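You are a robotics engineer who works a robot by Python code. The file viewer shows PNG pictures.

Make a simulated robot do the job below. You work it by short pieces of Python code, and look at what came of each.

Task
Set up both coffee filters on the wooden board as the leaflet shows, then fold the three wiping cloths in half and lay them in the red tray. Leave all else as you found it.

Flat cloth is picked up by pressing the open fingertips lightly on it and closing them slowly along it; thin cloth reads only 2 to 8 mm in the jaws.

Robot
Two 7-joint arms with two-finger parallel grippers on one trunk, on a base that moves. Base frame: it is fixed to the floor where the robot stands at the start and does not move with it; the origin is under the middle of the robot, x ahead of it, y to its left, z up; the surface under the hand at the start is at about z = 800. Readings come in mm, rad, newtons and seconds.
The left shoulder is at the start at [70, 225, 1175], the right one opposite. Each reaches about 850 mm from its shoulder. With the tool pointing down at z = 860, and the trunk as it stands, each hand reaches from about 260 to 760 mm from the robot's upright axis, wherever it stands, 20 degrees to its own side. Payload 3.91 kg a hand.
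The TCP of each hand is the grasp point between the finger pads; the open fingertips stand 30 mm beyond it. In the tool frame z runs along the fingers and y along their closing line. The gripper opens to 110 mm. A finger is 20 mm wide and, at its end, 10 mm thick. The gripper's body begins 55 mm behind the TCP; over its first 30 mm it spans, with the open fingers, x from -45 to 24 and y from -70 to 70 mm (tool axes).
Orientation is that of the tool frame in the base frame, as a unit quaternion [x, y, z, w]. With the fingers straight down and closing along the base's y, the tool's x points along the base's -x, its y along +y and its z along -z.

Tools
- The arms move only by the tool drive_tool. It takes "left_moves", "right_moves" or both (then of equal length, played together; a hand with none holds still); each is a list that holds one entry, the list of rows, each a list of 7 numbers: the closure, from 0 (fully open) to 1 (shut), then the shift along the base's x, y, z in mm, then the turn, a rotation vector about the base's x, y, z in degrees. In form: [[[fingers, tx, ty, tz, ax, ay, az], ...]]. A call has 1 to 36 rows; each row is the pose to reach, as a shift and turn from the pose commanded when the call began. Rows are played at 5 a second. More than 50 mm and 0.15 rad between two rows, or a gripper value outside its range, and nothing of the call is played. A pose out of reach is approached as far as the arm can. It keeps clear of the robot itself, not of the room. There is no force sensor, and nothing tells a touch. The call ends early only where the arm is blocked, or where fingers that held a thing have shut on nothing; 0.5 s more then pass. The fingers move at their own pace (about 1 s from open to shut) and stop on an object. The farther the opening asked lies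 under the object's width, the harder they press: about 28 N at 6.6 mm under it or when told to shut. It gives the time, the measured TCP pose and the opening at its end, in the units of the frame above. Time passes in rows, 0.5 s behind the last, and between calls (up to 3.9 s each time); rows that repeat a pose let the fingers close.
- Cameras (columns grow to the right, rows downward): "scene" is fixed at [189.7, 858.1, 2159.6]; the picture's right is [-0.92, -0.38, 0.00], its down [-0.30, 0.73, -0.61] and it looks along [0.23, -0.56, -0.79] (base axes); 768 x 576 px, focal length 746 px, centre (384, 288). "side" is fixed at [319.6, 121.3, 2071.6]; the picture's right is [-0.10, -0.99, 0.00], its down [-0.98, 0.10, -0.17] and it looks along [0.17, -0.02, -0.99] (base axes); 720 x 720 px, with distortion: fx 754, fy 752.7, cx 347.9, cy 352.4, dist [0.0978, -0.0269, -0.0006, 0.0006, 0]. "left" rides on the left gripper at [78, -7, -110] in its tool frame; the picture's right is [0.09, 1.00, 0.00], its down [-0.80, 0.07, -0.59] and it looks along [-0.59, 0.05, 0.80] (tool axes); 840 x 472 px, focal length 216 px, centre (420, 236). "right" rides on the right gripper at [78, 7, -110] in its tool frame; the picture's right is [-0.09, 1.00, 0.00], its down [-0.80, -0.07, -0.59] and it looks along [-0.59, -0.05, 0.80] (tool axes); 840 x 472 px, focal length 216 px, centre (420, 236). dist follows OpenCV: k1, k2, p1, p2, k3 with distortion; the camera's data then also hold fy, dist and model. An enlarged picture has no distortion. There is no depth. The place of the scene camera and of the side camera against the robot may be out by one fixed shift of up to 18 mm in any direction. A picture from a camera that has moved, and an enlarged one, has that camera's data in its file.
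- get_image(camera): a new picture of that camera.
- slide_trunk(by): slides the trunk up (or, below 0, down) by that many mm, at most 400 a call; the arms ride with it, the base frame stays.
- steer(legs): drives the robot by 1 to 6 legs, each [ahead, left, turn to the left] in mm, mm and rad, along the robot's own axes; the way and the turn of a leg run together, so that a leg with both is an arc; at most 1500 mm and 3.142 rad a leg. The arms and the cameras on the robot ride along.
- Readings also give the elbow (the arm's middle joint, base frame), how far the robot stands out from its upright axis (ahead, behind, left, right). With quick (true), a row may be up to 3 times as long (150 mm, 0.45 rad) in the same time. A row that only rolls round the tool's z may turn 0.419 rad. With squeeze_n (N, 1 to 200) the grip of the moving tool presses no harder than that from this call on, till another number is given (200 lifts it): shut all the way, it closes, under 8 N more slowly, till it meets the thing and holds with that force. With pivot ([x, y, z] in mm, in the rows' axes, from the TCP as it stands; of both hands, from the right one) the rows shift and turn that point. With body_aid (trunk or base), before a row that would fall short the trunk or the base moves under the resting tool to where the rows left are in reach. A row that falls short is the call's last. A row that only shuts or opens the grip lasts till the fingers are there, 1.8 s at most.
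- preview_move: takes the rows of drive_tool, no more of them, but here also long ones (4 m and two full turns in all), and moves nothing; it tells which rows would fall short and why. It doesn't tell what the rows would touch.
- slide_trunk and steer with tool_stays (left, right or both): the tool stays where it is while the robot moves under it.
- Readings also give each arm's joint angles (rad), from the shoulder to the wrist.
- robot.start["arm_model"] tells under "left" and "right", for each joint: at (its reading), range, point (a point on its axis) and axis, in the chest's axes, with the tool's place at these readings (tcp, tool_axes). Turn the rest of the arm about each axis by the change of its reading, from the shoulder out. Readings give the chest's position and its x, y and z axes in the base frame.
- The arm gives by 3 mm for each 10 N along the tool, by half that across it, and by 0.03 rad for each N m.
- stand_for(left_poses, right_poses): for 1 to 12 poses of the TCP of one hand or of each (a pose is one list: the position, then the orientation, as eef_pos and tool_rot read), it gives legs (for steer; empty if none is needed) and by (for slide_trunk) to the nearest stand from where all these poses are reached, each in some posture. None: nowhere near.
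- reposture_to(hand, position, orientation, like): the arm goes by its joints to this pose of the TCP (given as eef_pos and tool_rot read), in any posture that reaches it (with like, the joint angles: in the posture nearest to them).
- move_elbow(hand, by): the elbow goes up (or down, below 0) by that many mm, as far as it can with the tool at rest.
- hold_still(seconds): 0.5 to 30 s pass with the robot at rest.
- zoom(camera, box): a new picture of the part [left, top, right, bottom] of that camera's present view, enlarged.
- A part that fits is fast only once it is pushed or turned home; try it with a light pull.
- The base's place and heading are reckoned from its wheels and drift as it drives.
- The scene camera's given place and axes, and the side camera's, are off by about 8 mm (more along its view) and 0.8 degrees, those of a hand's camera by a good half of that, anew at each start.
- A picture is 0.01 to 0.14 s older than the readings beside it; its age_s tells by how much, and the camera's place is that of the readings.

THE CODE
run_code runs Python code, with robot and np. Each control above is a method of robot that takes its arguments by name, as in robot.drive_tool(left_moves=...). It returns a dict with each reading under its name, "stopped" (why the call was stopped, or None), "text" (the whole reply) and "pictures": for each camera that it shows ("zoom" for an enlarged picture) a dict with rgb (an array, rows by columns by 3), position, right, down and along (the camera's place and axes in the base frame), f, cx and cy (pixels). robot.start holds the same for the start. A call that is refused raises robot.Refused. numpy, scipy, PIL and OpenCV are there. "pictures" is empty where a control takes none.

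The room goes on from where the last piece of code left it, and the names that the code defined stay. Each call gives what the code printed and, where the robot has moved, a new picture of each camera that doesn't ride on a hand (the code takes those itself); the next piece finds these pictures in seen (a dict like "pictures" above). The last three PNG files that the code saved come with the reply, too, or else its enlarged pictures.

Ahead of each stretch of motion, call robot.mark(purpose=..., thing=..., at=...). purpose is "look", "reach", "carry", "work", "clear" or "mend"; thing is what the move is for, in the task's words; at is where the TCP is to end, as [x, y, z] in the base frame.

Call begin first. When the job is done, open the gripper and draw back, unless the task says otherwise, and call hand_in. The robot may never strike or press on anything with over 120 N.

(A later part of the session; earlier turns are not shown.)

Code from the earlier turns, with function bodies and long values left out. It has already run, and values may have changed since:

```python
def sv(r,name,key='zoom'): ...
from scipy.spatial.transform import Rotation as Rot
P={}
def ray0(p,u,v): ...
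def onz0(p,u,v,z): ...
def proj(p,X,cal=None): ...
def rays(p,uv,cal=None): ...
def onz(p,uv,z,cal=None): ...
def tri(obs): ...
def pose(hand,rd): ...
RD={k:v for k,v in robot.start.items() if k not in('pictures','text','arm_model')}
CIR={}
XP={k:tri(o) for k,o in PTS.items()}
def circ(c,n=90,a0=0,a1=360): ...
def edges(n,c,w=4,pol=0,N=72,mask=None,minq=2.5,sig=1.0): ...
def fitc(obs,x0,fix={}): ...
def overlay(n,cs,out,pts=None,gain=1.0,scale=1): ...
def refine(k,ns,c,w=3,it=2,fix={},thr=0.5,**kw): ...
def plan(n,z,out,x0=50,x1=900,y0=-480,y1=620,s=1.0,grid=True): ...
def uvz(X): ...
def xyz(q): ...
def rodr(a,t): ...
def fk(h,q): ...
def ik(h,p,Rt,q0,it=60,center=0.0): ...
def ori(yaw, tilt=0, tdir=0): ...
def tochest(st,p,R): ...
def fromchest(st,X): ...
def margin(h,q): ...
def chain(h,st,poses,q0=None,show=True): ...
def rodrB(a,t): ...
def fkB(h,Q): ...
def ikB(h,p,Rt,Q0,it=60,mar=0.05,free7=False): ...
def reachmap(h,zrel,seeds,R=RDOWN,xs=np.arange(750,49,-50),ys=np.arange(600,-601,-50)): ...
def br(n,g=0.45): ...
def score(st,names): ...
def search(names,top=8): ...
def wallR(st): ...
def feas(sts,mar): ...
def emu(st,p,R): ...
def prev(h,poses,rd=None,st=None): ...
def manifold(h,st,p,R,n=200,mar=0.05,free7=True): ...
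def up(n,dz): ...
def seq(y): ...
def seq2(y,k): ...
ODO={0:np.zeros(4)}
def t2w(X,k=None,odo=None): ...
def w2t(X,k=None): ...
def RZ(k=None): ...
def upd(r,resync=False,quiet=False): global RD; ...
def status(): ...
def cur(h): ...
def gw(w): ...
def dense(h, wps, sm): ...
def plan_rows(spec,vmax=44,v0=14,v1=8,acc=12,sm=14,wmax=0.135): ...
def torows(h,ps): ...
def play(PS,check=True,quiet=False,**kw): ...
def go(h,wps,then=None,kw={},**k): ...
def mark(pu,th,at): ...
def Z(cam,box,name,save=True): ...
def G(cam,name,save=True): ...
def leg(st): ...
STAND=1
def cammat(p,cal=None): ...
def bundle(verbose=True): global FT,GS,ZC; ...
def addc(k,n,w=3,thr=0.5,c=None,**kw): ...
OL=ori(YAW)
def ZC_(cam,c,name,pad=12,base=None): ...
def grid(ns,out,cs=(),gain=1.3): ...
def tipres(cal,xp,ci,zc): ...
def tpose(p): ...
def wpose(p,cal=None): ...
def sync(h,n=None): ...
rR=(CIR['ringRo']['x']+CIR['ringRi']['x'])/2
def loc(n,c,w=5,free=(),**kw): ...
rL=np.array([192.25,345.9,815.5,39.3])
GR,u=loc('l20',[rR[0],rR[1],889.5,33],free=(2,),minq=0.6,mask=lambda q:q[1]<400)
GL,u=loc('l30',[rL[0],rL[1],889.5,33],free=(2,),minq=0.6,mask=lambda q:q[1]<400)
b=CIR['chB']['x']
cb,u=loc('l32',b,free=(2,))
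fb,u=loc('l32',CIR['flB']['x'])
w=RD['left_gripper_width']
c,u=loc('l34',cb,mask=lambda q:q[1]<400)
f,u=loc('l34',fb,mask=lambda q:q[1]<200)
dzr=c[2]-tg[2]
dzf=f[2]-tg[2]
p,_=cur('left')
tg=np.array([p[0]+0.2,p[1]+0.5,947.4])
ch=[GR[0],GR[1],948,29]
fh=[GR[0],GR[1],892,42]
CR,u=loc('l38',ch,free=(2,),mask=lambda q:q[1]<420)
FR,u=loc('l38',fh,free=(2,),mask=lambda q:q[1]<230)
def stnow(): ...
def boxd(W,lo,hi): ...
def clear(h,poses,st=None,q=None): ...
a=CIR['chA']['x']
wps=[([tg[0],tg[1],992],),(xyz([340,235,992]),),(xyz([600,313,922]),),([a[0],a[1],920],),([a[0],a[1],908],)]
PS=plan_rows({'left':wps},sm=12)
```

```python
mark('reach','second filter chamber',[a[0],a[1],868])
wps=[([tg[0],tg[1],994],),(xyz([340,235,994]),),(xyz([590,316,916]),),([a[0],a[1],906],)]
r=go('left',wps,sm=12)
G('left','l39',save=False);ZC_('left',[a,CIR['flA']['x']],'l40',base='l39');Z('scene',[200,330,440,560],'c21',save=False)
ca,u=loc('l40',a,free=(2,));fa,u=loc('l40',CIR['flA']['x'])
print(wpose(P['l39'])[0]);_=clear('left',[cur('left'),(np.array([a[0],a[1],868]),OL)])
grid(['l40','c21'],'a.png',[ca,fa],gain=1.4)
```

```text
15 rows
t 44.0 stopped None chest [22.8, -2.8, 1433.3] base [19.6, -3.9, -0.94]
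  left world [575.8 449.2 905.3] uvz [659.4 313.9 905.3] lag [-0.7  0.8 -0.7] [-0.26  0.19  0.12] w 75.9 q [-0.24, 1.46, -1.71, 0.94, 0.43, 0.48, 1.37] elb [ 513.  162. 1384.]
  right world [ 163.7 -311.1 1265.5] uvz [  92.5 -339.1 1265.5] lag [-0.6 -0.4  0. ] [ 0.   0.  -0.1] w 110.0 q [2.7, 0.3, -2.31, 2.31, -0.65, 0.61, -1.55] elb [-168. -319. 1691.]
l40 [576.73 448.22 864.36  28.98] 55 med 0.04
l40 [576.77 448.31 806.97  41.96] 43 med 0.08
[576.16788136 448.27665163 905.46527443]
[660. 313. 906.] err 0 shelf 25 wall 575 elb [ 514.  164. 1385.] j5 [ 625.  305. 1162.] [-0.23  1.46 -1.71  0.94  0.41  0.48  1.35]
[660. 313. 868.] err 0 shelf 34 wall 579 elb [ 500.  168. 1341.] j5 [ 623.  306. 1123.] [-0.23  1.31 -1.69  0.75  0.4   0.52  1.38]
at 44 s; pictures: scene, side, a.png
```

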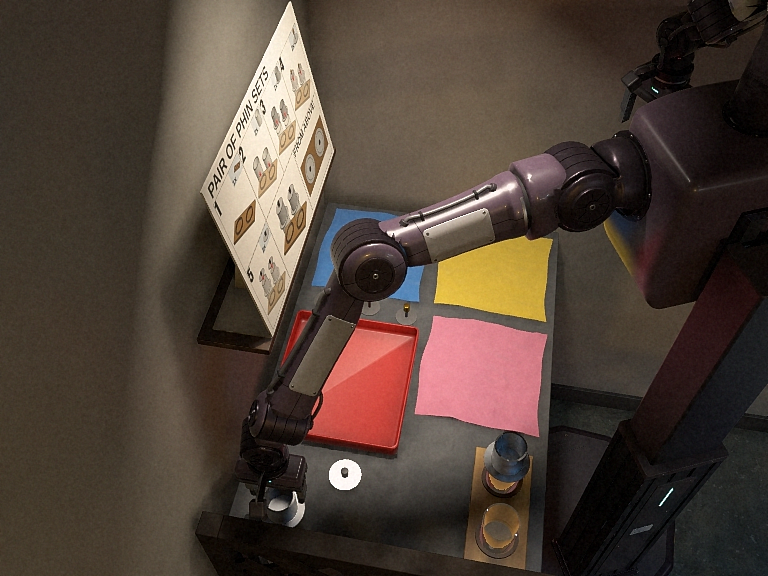

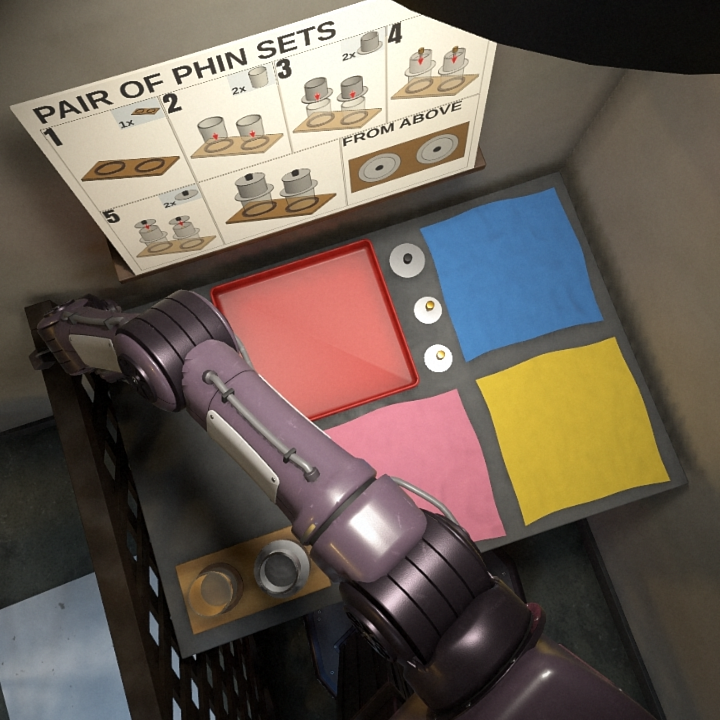

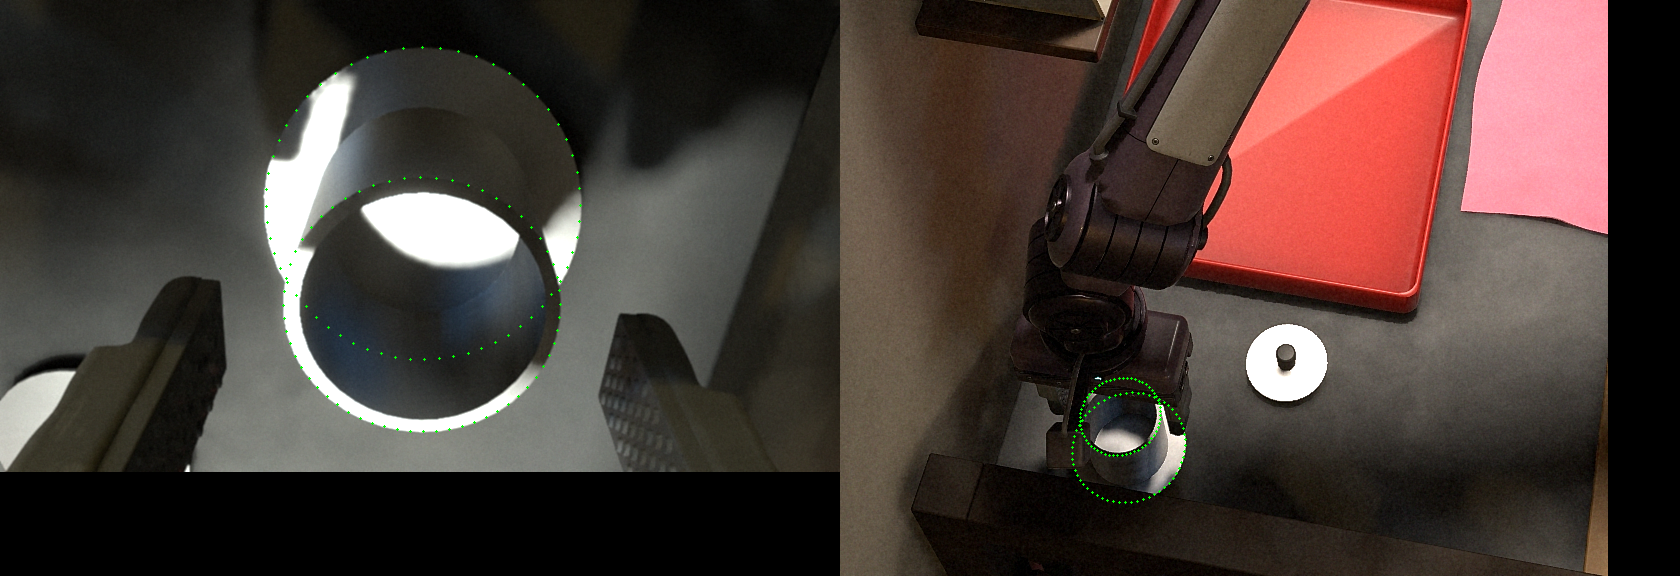

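```python
sync('left','l39')
r=go('left',[([ca[0],ca[1],869],None,74)],then=0,sm=5,vmax=22,kw=dict(squeeze_n=15,quiet=True))
w=RD['left_gripper_width'];print(w)
G('left','l41',save=False);ZC_('left',[ca,fa],'l42',base='l41');tg=wpose(P['l41'])[0]
c,u=loc('l42',ca,mask=lambda q:q[1]<400);dzr=c[2]-tg[2];dzf=dzr-56.1;print('in hand',(c[:3]-tg).round(1))
if 54<w<60:
    mark('carry','second filter chamber',[GL[0],GL[1],953])
    r=go('left',[([ca[0],ca[1],897],),(xyz([570,313,915]),),(xyz([390,300,984]),),([GL[0],GL[1],984],),([GL[0],GL[1],968],)],sm=12,vmax=40)
    G('left','l43',save=False);t=wpose(P['l43'])[0];print(t);ch=[t[0],t[1],t[2]+dzr,29];fh=[t[0],t[1],t[2]+dzf,42];ZC_('left',[ch,fh,rL],'l44',base='l43');Z('scene',[450,440,560,570],'c22',save=False)
    c2,u2=loc('l44',ch,mask=lambda q:q[1]<400);c3,u3=loc('l44',fh,mask=lambda q:q[1]<230);print(GL)
    grid(['l44','c22'],'a.png',[GL,c2,c3,rL,[GL[0],GL[1],812,29.7]],gain=1.5)
```

```text
sync left [-0.3 -0.1 -0.5] [-0.22  0.2   0.07]
4 rows
57.5
l42 [576.89 448.5  864.36  28.98] 48 med 0.05
in hand [ 0.2 -0.6 -4.5]
15 rows
t 49.9 stopped None chest [21.3, -2.9, 1432.9] base [19.6, -3.9, -0.94]
  left world [193.  347.6 968.5] uvz [263.7 297.6 968.5] lag [-0.   1.4  0.5] [-0.12 -0.1   0.06] w 57.5 q [-0.45, 1.35, -2.08, 1.95, 1.08, -0.4, 0.7] elb [ 493.  187. 1362.]
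  right world [ 164.  -311.1 1265.6] uvz [  92.8 -339.2 1265.6] lag [-0.3 -0.4  0.1] [ 0.   0.  -0.1] w 110.0 q [2.7, 0.29, -2.3, 2.31, -0.65, 0.62, -1.55] elb [-167. -319. 1691.]
[193.28316094 346.8378714  968.61788062]
l44 [193.53 346.27 964.12  29.  ] 39 med 0.07
l44 [193.27 346.66 908.02  42.  ] 34 med 0.10
[193.06726465 346.24697717 890.05477851  32.99999887]
at 50 s; pictures: scene, side, a.png
```

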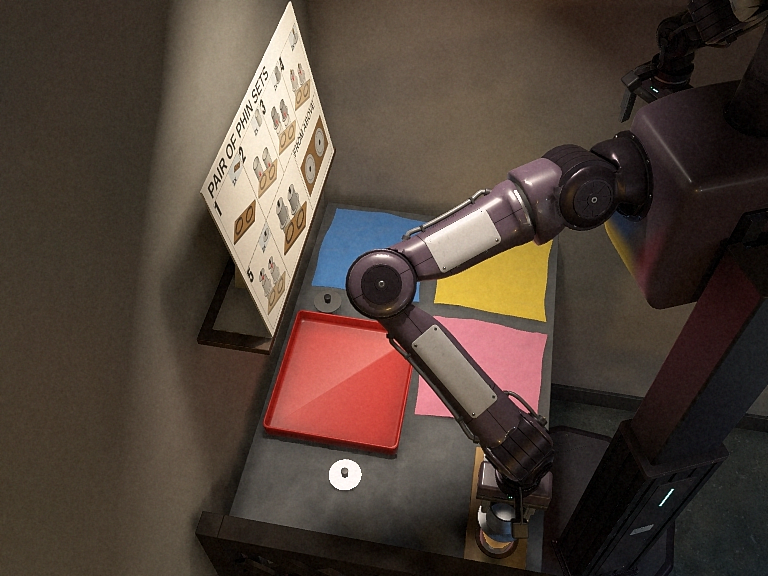

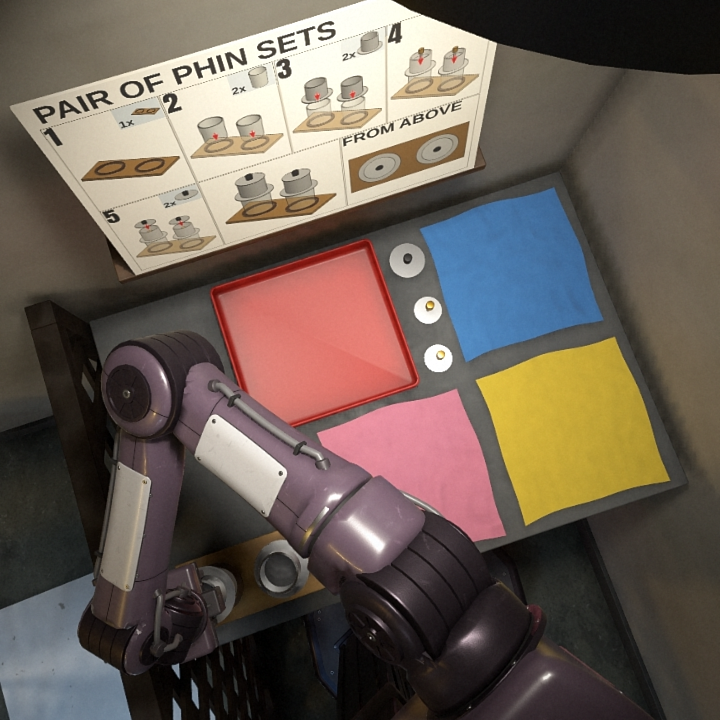

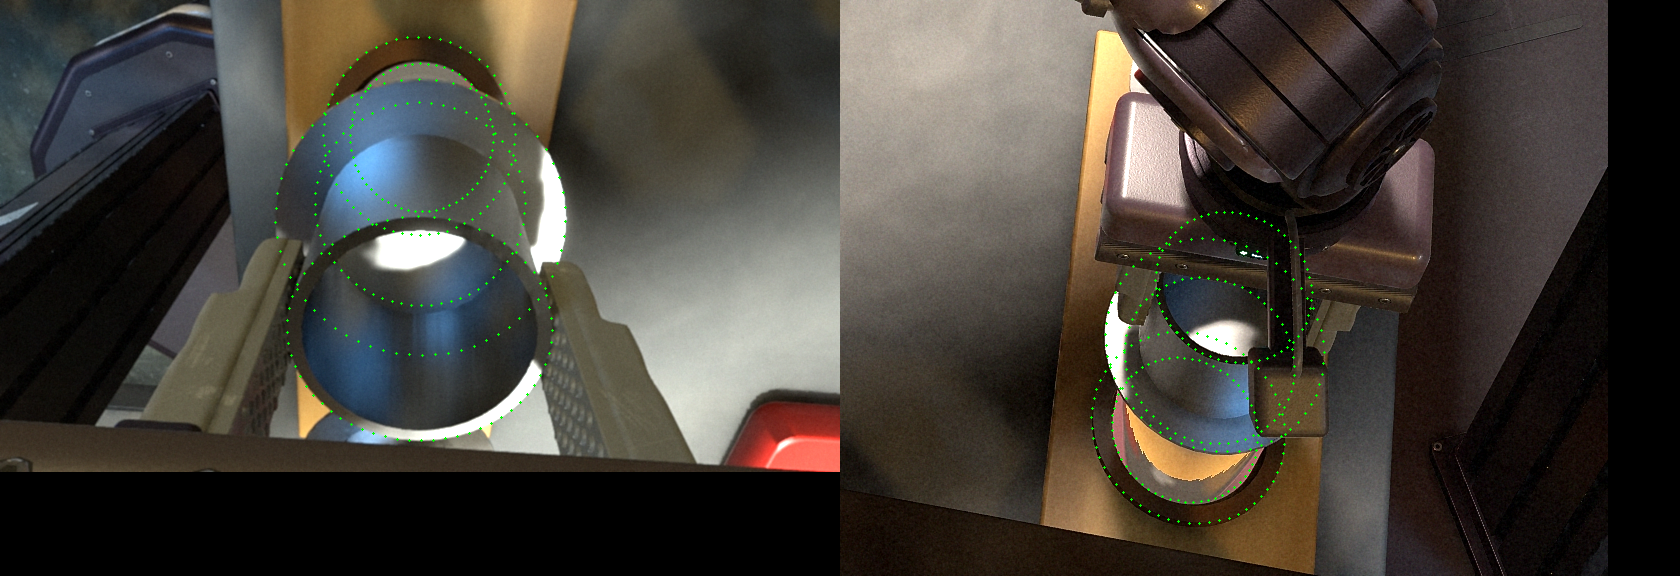

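```python
p,_=cur('left');tg=np.array([p[0]-0.2,p[1]-0.3,952.4])
r=go('left',[(tg,)],then=76,v0=6,v1=4,acc=4,kw=dict(quiet=True))
G('left','l45',save=False);ch=[GL[0],GL[1],948.7,29];fh=[GL[0],GL[1],892.7,42];ZC_('left',[ch,fh,rL],'l46',base='l45');print(wpose(P['l45'])[0])
CL,u=loc('l46',ch,free=(2,),mask=lambda q:q[1]<420);FL,u=loc('l46',fh,free=(2,),mask=lambda q:q[1]<230)
def intool(n,uv,x=10):
    t,R=wpose(P[n]);o,d=rays(P[n],uv);o=R.inv().apply(o-t);d=R.inv().apply(d);return o+d*((x-o[0])/d[:,0])[:,None]
X=intool('l4',[(502,92),(440,84),(405,92),(360,140),(318,202),(237,213),(180,270),(130,333),(20,435)]);print((X+[0,55.3,0]).round(1))
X=intool('r4',[(289,141),(350,133),(390,145),(440,195),(487,262),(572,279),(630,335),(685,410),(740,465)]);print((X-[0,55.3,0]).round(1))
X=tri([('r7',(297,217)),('s1',(694,372))]);print(XP['pr1top'],XP['pr2top'],XP['lidAtop'],XP['lidBtop'])
k=XP['pr1top'];overlay('r7',[[k[0],k[1],k[2],7],[k[0],k[1],k[2]-16,7],[XP['lidBtop'][0],XP['lidBtop'][1],XP['lidBtop'][2],7],[XP['lidBtop'][0],XP['lidBtop'][1],806,7]],'b.png',scale=1.6,gain=1.5)
grid(['l46'],'a.png',[CL,FL])
```

```text
4 rows
[192.99089046 346.63567609 953.08485472]
l46 [193.13 345.71 948.89  29.  ] 47 med 0.03
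l46 [192.83 346.11 892.99  42.  ] 34 med 0.11
[[ 10.    0.3  29.2]
 [ 10.   -6.   29.9]
 [ 10.   -8.6  27.3]
 [ 10.   -8.9  16.1]
 [ 10.   -7.8   3.7]
 [ 10.  -13.4   0.8]
 [ 10.  -13.6  -8.9]
 [ 10.  -12.9 -18.2]
 [ 10.  -13.7 -31.2]]
[[ 10.   -0.2  29.5]
 [ 10.    5.9  30.2]
 [ 10.    8.5  27. ]
 [ 10.    9.2  16.4]
 [ 10.    8.5   4.3]
 [ 10.   13.7   0.7]
 [ 10.   14.2  -7.8]
 [ 10.   13.3 -17.6]
 [ 10.   13.6 -24.1]]
[527.5101066  -53.33918925 842.22941577] [613.447955   -45.97221536 842.50975124] [496.69800007 341.54426657 822.63846688] [704.66327435 -20.20153796 823.08975762]
at 51 s; pictures: scene, side, b.png, a.png
```

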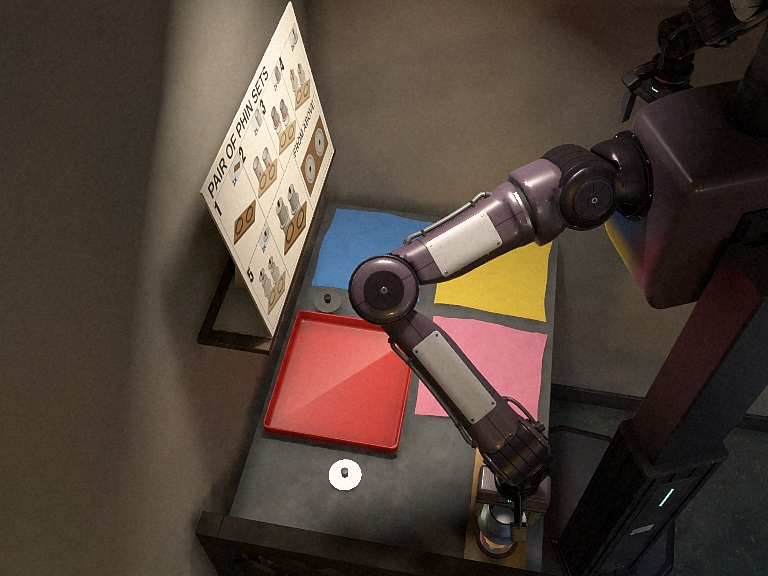

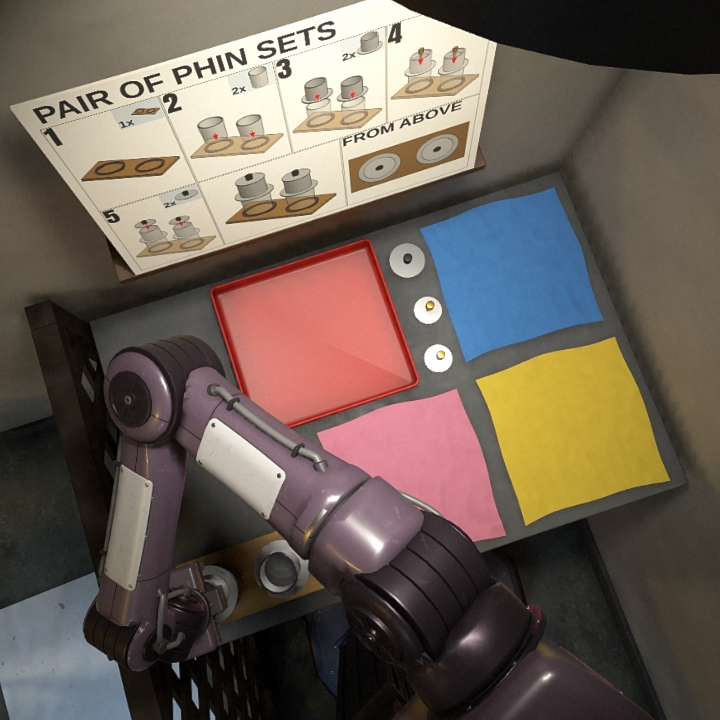

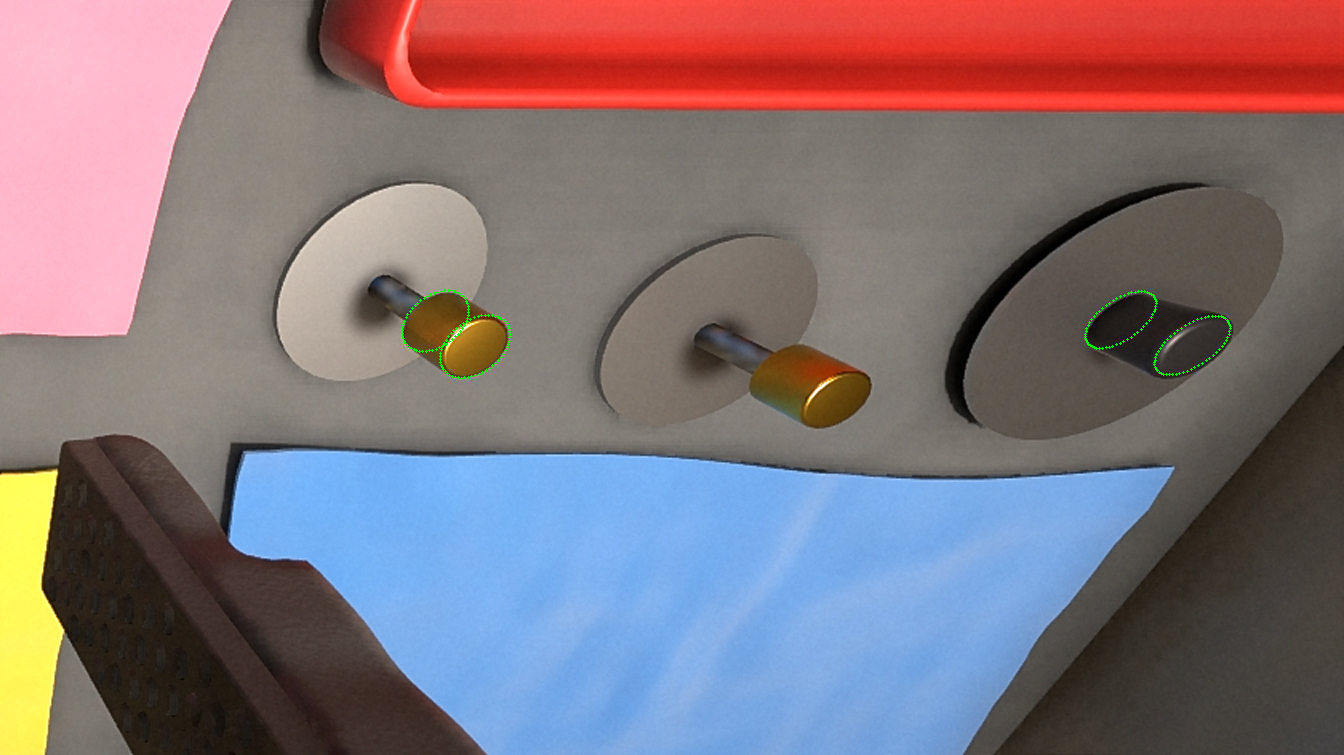

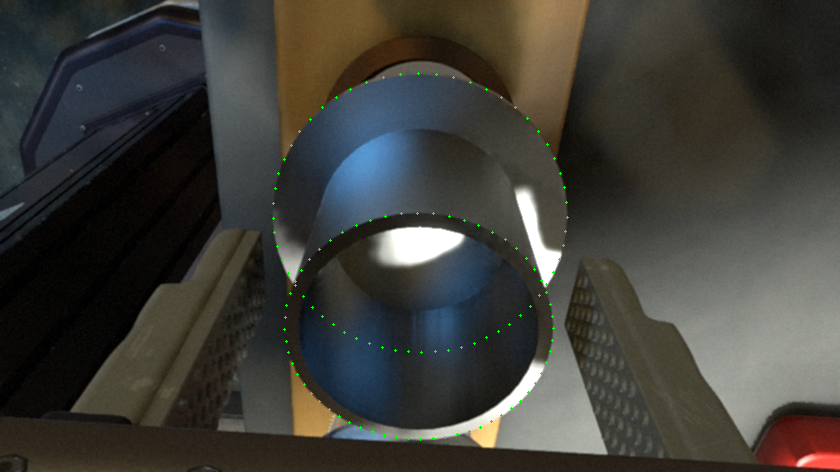

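```python
ci,u=loc('l32',[cb[0],cb[1],cb[2],26],free=(3,))
for z in(800,804,808,812):
    X=onz('l32',[(425,314),(350,275),(500,280)],z);print(z,np.hypot(*(X[:,:2]-cb[:2]).T).round(1))
p1=CIR['pr1']['x'];k1=np.array([p1[0],p1[1],842.3,7])
mark('reach','press',[p1[0],p1[1],861])
wps=[([tg[0],tg[1],996],),(xyz([350,270,996]),None,60),(xyz([450,60,950]),None,34),([p1[0],p1[1],905],None,30),([p1[0],p1[1],885],)]
PS=plan_rows({'left':wps},sm=16);_=clear('left',PS['left'][2::3])
r=play(PS)
G('left','l47',save=False);ZC_('left',[p1,k1],'l48',base='l47',pad=25)
d1,u=loc('l48',p1,w=8);kk,u=loc('l48',k1,w=8);print(wpose(P['l47'])[0])
grid(['l48','l47'],'a.png',[d1,kk,CIR['pr2']['x'],CIR['lidB']['x']])
```

```text
l32 [362.   339.79 863.98  25.85] 63 med 0.05
800 [29.2 27.2 28.8]
804 [27.3 25.9 27.4]
808 [25.5 24.6 26.2]
812 [23.6 23.4 24.9]
[298. 286. 996.] err 0 shelf 69 wall 582 elb [ 513.  171. 1412.] j5 [ 313.  304. 1257.] [-0.41  1.54 -2.08  2.07  0.99 -0.32  0.72]
[382. 203. 981.] err 0 shelf 62 wall 557 elb [ 520.  146. 1492.] j5 [ 399.  216. 1243.] [-0.19  1.83 -1.84  2.18  0.47 -0.29  0.92]
[437.  87. 956.] err 0 shelf 64 wall 522 elb [ 518.  149. 1491.] j5 [ 460.   96. 1217.] [-0.    1.83 -1.48  2.17 -0.1  -0.33  1.2 ]
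[473. -36. 931.] err 0 shelf 55 wall 397 elb [ 527.  143. 1416.] j5 [ 498.  -31. 1191.] [ 0.17  1.57 -1.17  1.99 -0.62 -0.35  1.38]
[ 497. -140.  910.] err 0 shelf 59 wall 293 elb [ 523.  101. 1331.] j5 [ 525. -135. 1169.] [ 0.34  1.24 -1.03  1.71 -0.94 -0.39  1.37]
[ 503. -166.  885.] err 0 shelf 66 wall 269 elb [ 516.   78. 1303.] j5 [ 532. -159. 1144.] [ 0.38  1.12 -1.03  1.56 -0.96 -0.4   1.31]
t 55.1 stopped None chest [22.8, -5.1, 1432.6] base [19.6, -3.9, -0.94]
  left world [527.6 -52.2 884.5] uvz [ 503.8 -165.1  884.5] lag [ 0.1  1.3 -0.5] [ 0.02  0.08 -0.26] w 29.6 q [0.38, 1.14, -1.04, 1.58, -0.95, -0.4, 1.32] elb [ 517.   80. 1306.]
  right world [ 163.8 -311.1 1265.5] uvz [  92.6 -339.2 1265.5] lag [-0.5 -0.4  0. ] [ 0.   0.  -0.1] w 110.0 q [2.7, 0.3, -2.3, 2.31, -0.65, 0.62, -1.54] elb [-168. -318. 1691.]
l48 [528.11 -53.63 801.44  24.  ] 65 med 0.04
l48 [528.23 -53.42 842.3    7.  ] 62 med 0.15
[527.98465843 -53.00745666 884.60804143]
at 55 s; pictures: scene, side, a.png
```

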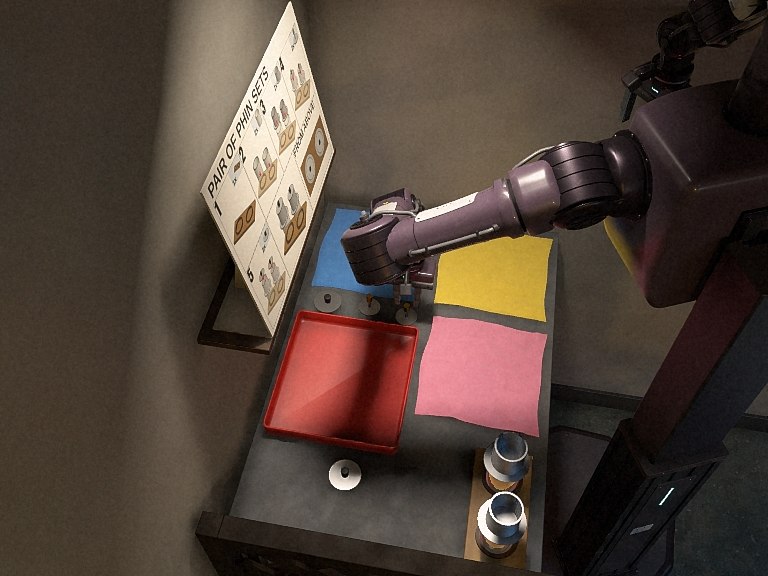

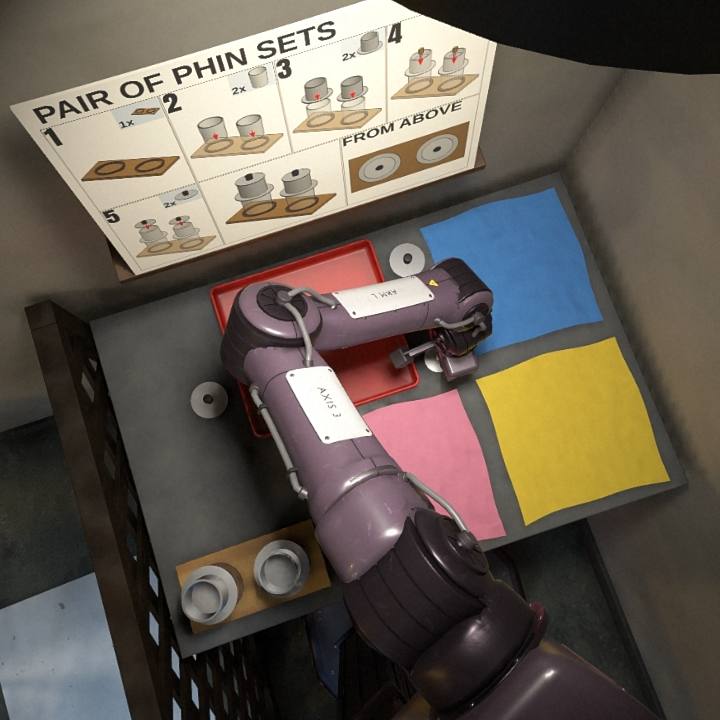

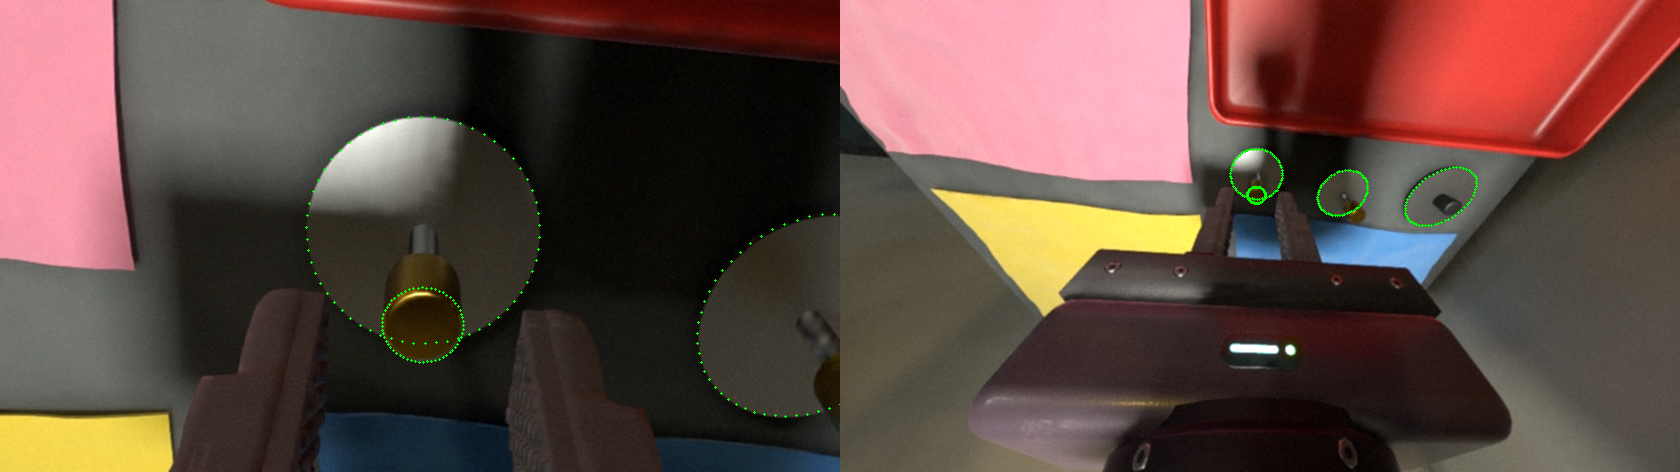

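```python
sync('left','l47')
r=go('left',[([d1[0],d1[1],861.5],None,27)],then=0,sm=5,vmax=18,kw=dict(squeeze_n=12,quiet=True))
w=RD['left_gripper_width'];print(w)
G('left','l49',save=False);ZC_('left',[p1,k1],'l50',base='l49',pad=15);tg=wpose(P['l49'])[0]
c,u=loc('l50',d1,mask=lambda q:q[1]<260);dz=c[2]-tg[2];print('in hand',(c[:3]-tg).round(1))
if 10<w<16:
    mark('carry','press',[CR[0],CR[1],954])
    wps=[([d1[0],d1[1],905],),(xyz([430,0,985]),),(xyz([340,125,1026]),),([CR[0],CR[1],1026],),([CR[0],CR[1],1018],)]
    r=go('left',wps,sm=12,vmax=42)
    if r:
        G('left','l51',save=False);t=wpose(P['l51'])[0];print(t);dh=[t[0],t[1],t[2]+dz,24];ZC_('left',[dh,CR,FR],'l52',base='l51',pad=15);Z('scene',[460,390,560,510],'c23',save=False)
        c2,u2=loc('l52',dh,mask=lambda q:q[1]<330);c3,u3=loc('l52',CR,mask=lambda q:q[1]<330);print(CR)
        grid(['l50','l52','c23'],'a.png',[c2,c3],gain=1.5)
```

```text
sync left [ 0.4  0.5 -0.4] [ 0.03  0.06 -0.24]
4 rows
13.0
l50 [527.99 -53.51 801.44  24.  ] 42 med 0.04
in hand [  0.2  -0.4 -60.8]
16 rows
t 61.2 stopped None chest [21.4, -3.4, 1432.4] base [19.6, -3.9, -0.94]
  left world [ 217.8  235.7 1019. ] uvz [ 263.7  182.9 1019. ] lag [-0.5  0.8  1. ] [ 0.05 -0.46 -0.03] w 13.0 q [-0.31, 1.58, -2.06, 2.4, 0.99, -0.53, 0.48] elb [ 517.  162. 1420.]
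  right world [ 163.9 -311.1 1265.5] uvz [  92.7 -339.2 1265.5] lag [-0.4 -0.4  0. ] [ 0.   0.  -0.1] w 110.0 q [2.7, 0.3, -2.3, 2.31, -0.65, 0.62, -1.55] elb [-167. -319. 1690.]
[ 218.29114345  234.75698274 1019.17481386]
l52 [218.88 234.6  958.34  24.  ] 22 med 0.14
l52 [218.2  234.88 948.69  29.  ] 33 med 0.04
[218.32908389 234.90071616 948.68577129  28.99999944]
at 61 s; pictures: scene, side, a.png
```

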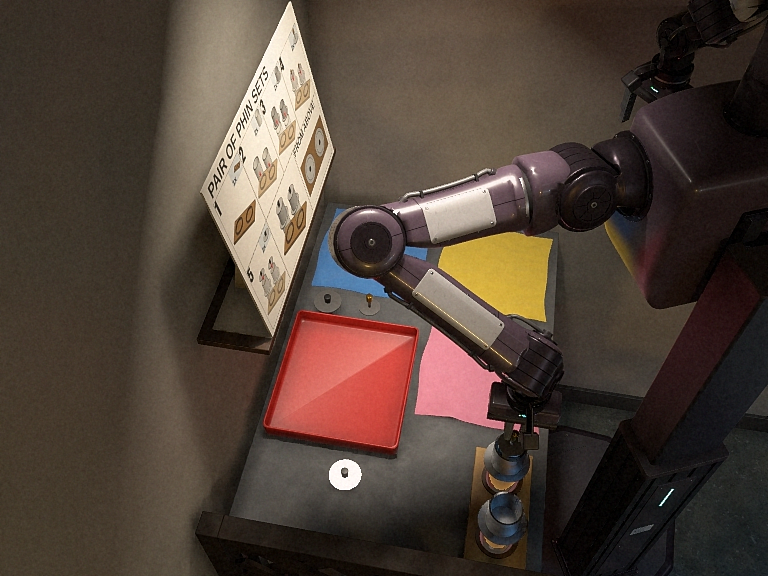

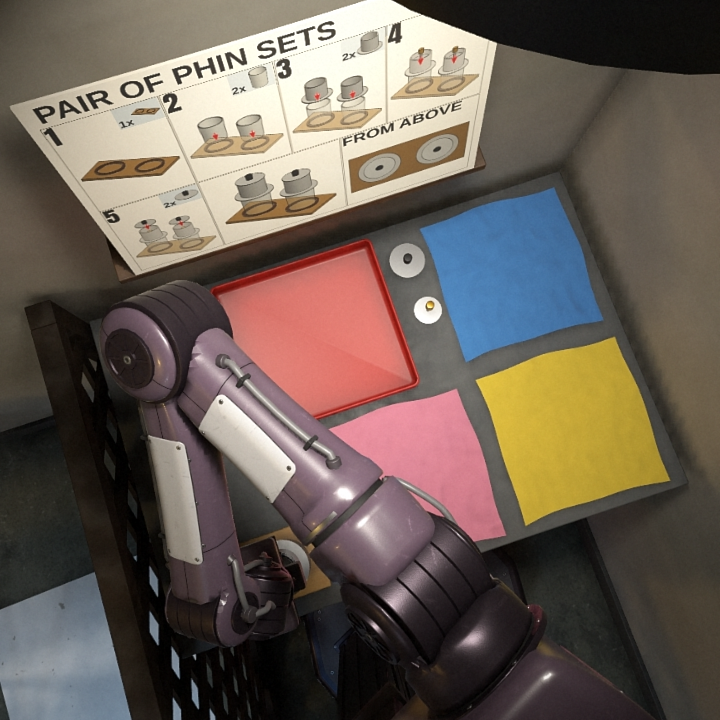

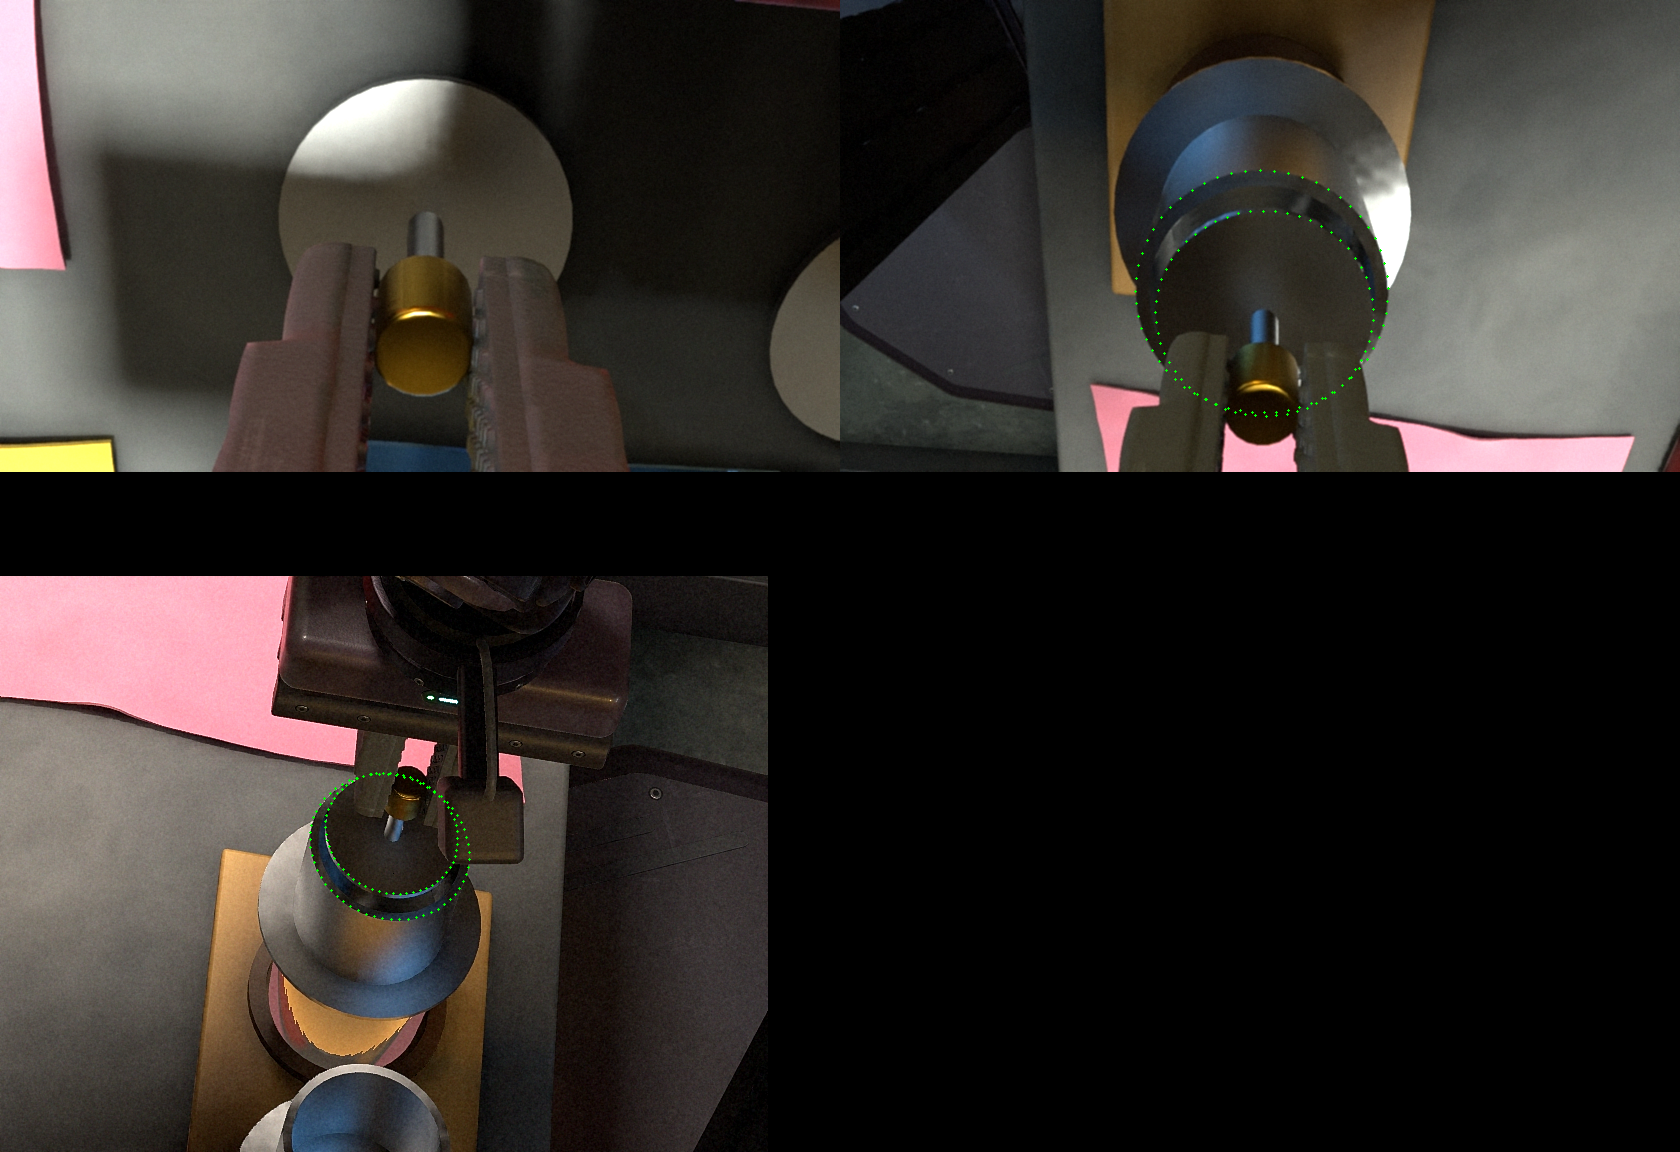

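```python
p,_=cur('left');tg=np.array([p[0]-0.4,p[1]+0.3,954.0])
r=go('left',[(tg,)],then=20,v0=8,v1=4,acc=5,vmax=14,kw=dict(quiet=True));print(RD['left_gripper_width'])
G('left','l53',save=False);ZC_('left',[CR,FR],'l54',base='l53',pad=10);print(wpose(P['l53'])[0])
c,u=loc('l54',CR,free=(2,),mask=lambda q:q[1]<300);kk,u=loc('l54',[CR[0],CR[1],934.6,7],w=6)
p2=CIR['pr2']['x'];k2=np.array([p2[0],p2[1],842.3,7])
grid(['l54'],'a.png',[c,kk],gain=1.6)
wps=[([tg[0],tg[1],1002],),(xyz([335,135,1000]),None,20),(xyz([480,-20,945]),None,30),([p2[0],p2[1],900],None,30),([p2[0],p2[1],885],)]
PS=plan_rows({'left':wps},sm=10);_=clear('left',PS['left'][2::3]);print([ (q[0]-tg).round(1).tolist() for q in PS['left'][:4]])
```

```text
8 rows
20.0
[217.74553592 235.42943292 954.39413777]
l54 [217.74 235.   949.16  29.  ] 25 med 0.03
l54 [218.74 233.57 934.6    7.  ] 39 med 0.07
[ 287.  167. 1001.] err 0 shelf 62 wall 568 elb [ 520.  157. 1445.] j5 [ 311.  198. 1255.] [-0.22  1.67 -1.96  2.38  0.73 -0.55  0.65]
[381.  86. 983.] err 0 shelf 67 wall 522 elb [ 515.  152. 1501.] j5 [ 413.  100. 1239.] [ 0.03  1.86 -1.59  2.35 -0.02 -0.48  1.14]
[465.  -4. 951.] err 0 shelf 59 wall 429 elb [ 523.  151. 1452.] j5 [4.900e+02 1.000e+00 1.211e+03] [ 0.2   1.69 -1.29  2.09 -0.51 -0.34  1.36]
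[ 538. -103.  921.] err 0 shelf 44 wall 330 elb [ 529.  118. 1368.] j5 [ 557.  -98. 1184.] [ 0.35  1.38 -1.1   1.71 -0.86 -0.26  1.31]
[ 584. -171.  901.] err 0 shelf 11 wall 264 elb [ 523.   67. 1314.] j5 [ 602. -163. 1163.] [ 0.51  1.14 -1.04  1.35 -1.02 -0.26  1.16]
[[0.0, -0.0, 14.1], [1.0, -0.4, 38.4], [26.1, -10.1, 47.3], [65.7, -25.4, 46.3]]
at 63 s; pictures: scene, side, a.png
```

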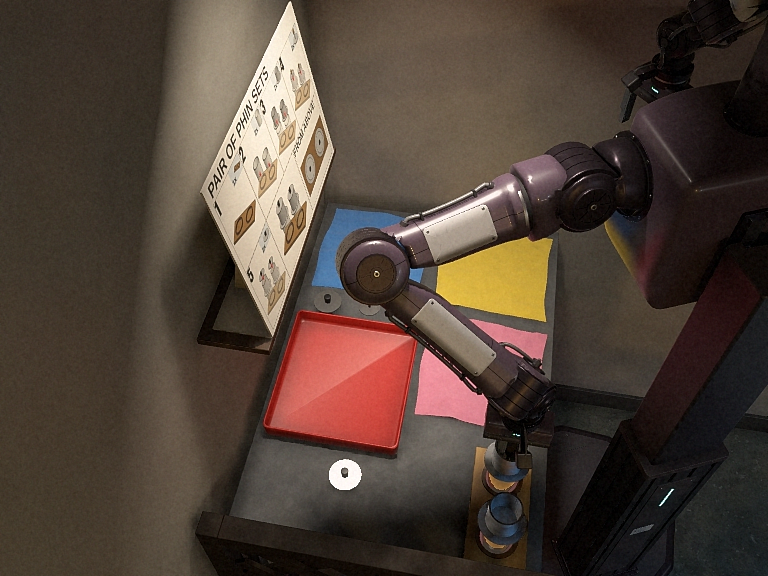

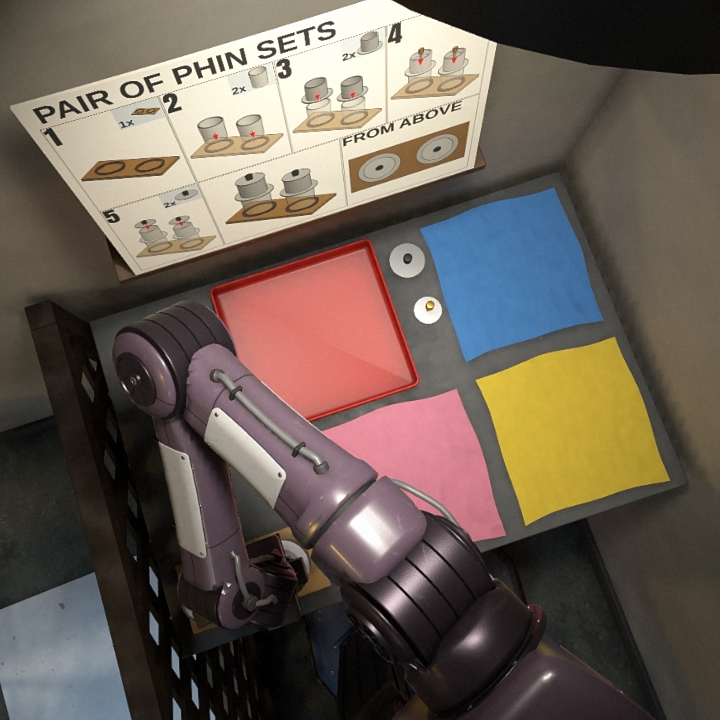

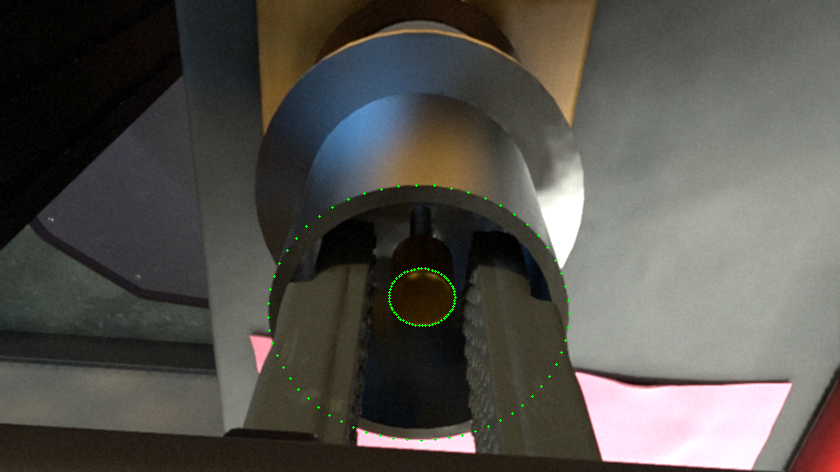

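```python
mark('reach','second press',[p2[0],p2[1],861])
wps=[([tg[0],tg[1],1018],),(xyz([335,135,1005]),None,20),(xyz([470,-30,920]),None,30),(xyz([540,-150,884]),),([p2[0],p2[1],881],None,30)]
PS=plan_rows({'left':wps},sm=10,v0=10,acc=9);_=clear('left',PS['left'][-7:]);print([ (q[0]-tg).round(1).tolist() for q in PS['left'][:5]])
r=play(PS)
G('left','l55',save=False);ZC_('left',[p2,k2],'l56',base='l55',pad=25);lb=CIR['lidB']['x'];ZC_('left',[lb],'l57',base='l55',pad=15)
d2,u=loc('l56',p2,w=8);lB,u=loc('l57',lb,w=8,minq=0.8);print(wpose(P['l55'])[0]);_=clear('left',[cur('left')])
Z('scene',[280,200,440,340],'c24',save=False)
grid(['l56','l57','c24'],'a.png',[d2,lB],gain=1.6)
```

```text
[510. -99. 899.] err 0 shelf 53 wall 334 elb [ 529.  111. 1360.] j5 [ 533.  -94. 1161.] [ 0.43  1.35 -1.26  1.73 -0.78 -0.31  1.34]
[ 526. -126.  891.] err 0 shelf 54 wall 308 elb [ 528.   94. 1341.] j5 [ 547. -120. 1153.] [ 0.48  1.27 -1.24  1.61 -0.84 -0.29  1.31]
[ 540. -147.  885.] err 0 shelf 55 wall 287 elb [ 527.   78. 1327.] j5 [ 560. -141. 1147.] [ 0.52  1.2  -1.23  1.51 -0.88 -0.28  1.28]
[ 557. -160.  883.] err 0 shelf 43 wall 274 elb [ 526.   67. 1320.] j5 [ 576. -154. 1146.] [ 0.56  1.16 -1.22  1.42 -0.91 -0.25  1.24]
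[ 572. -168.  882.] err 0 shelf 33 wall 266 elb [ 525.   58. 1315.] j5 [ 589. -162. 1145.] [ 0.58  1.13 -1.22  1.34 -0.93 -0.23  1.2 ]
[ 583. -174.  881.] err 0 shelf 26 wall 260 elb [ 524.   51. 1312.] j5 [ 598. -168. 1145.] [ 0.61  1.1  -1.22  1.28 -0.94 -0.22  1.17]
[ 589. -178.  881.] err 0 shelf 22 wall 256 elb [ 524.   46. 1310.] j5 [ 604. -172. 1144.] [ 0.62  1.09 -1.22  1.25 -0.95 -0.21  1.15]
[[0.0, 0.0, 10.2], [0.0, -0.0, 28.6], [1.0, -0.4, 54.0], [24.1, -9.3, 60.1], [62.3, -24.1, 53.8]]
t 67.5 stopped None chest [23.2, -5.3, 1432.1] base [19.6, -3.9, -0.94]
  left world [613.1 -45.4 881.4] uvz [ 588.7 -177.1  881.4] lag [-0.8  0.9  0.4] [-0.15 -0.16  0.14] w 30.9 q [0.56, 1.11, -1.14, 1.29, -0.96, -0.24, 1.15] elb [ 524.   55. 1309.]
  right world [ 163.8 -311.3 1265.4] uvz [  92.5 -339.4 1265.4] lag [-0.5 -0.6 -0.1] [ 0.   0.  -0.1] w 110.0 q [2.7, 0.3, -2.3, 2.32, -0.65, 0.62, -1.54] elb [-168. -318. 1691.]
l56 [614.68 -46.29 801.21  23.99] 66 med 0.03
l57 [706.5  -20.86 804.93  31.24] 68 med 0.15
[613.54928293 -46.26217315 881.36609034]
[ 589. -178.  881.] err 0 shelf 22 wall 256 elb [ 523.   49. 1306.] j5 [ 606. -171. 1144.] [ 0.57  1.09 -1.14  1.26 -0.97 -0.23  1.14]
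at 67 s; pictures: scene, side, a.png
```

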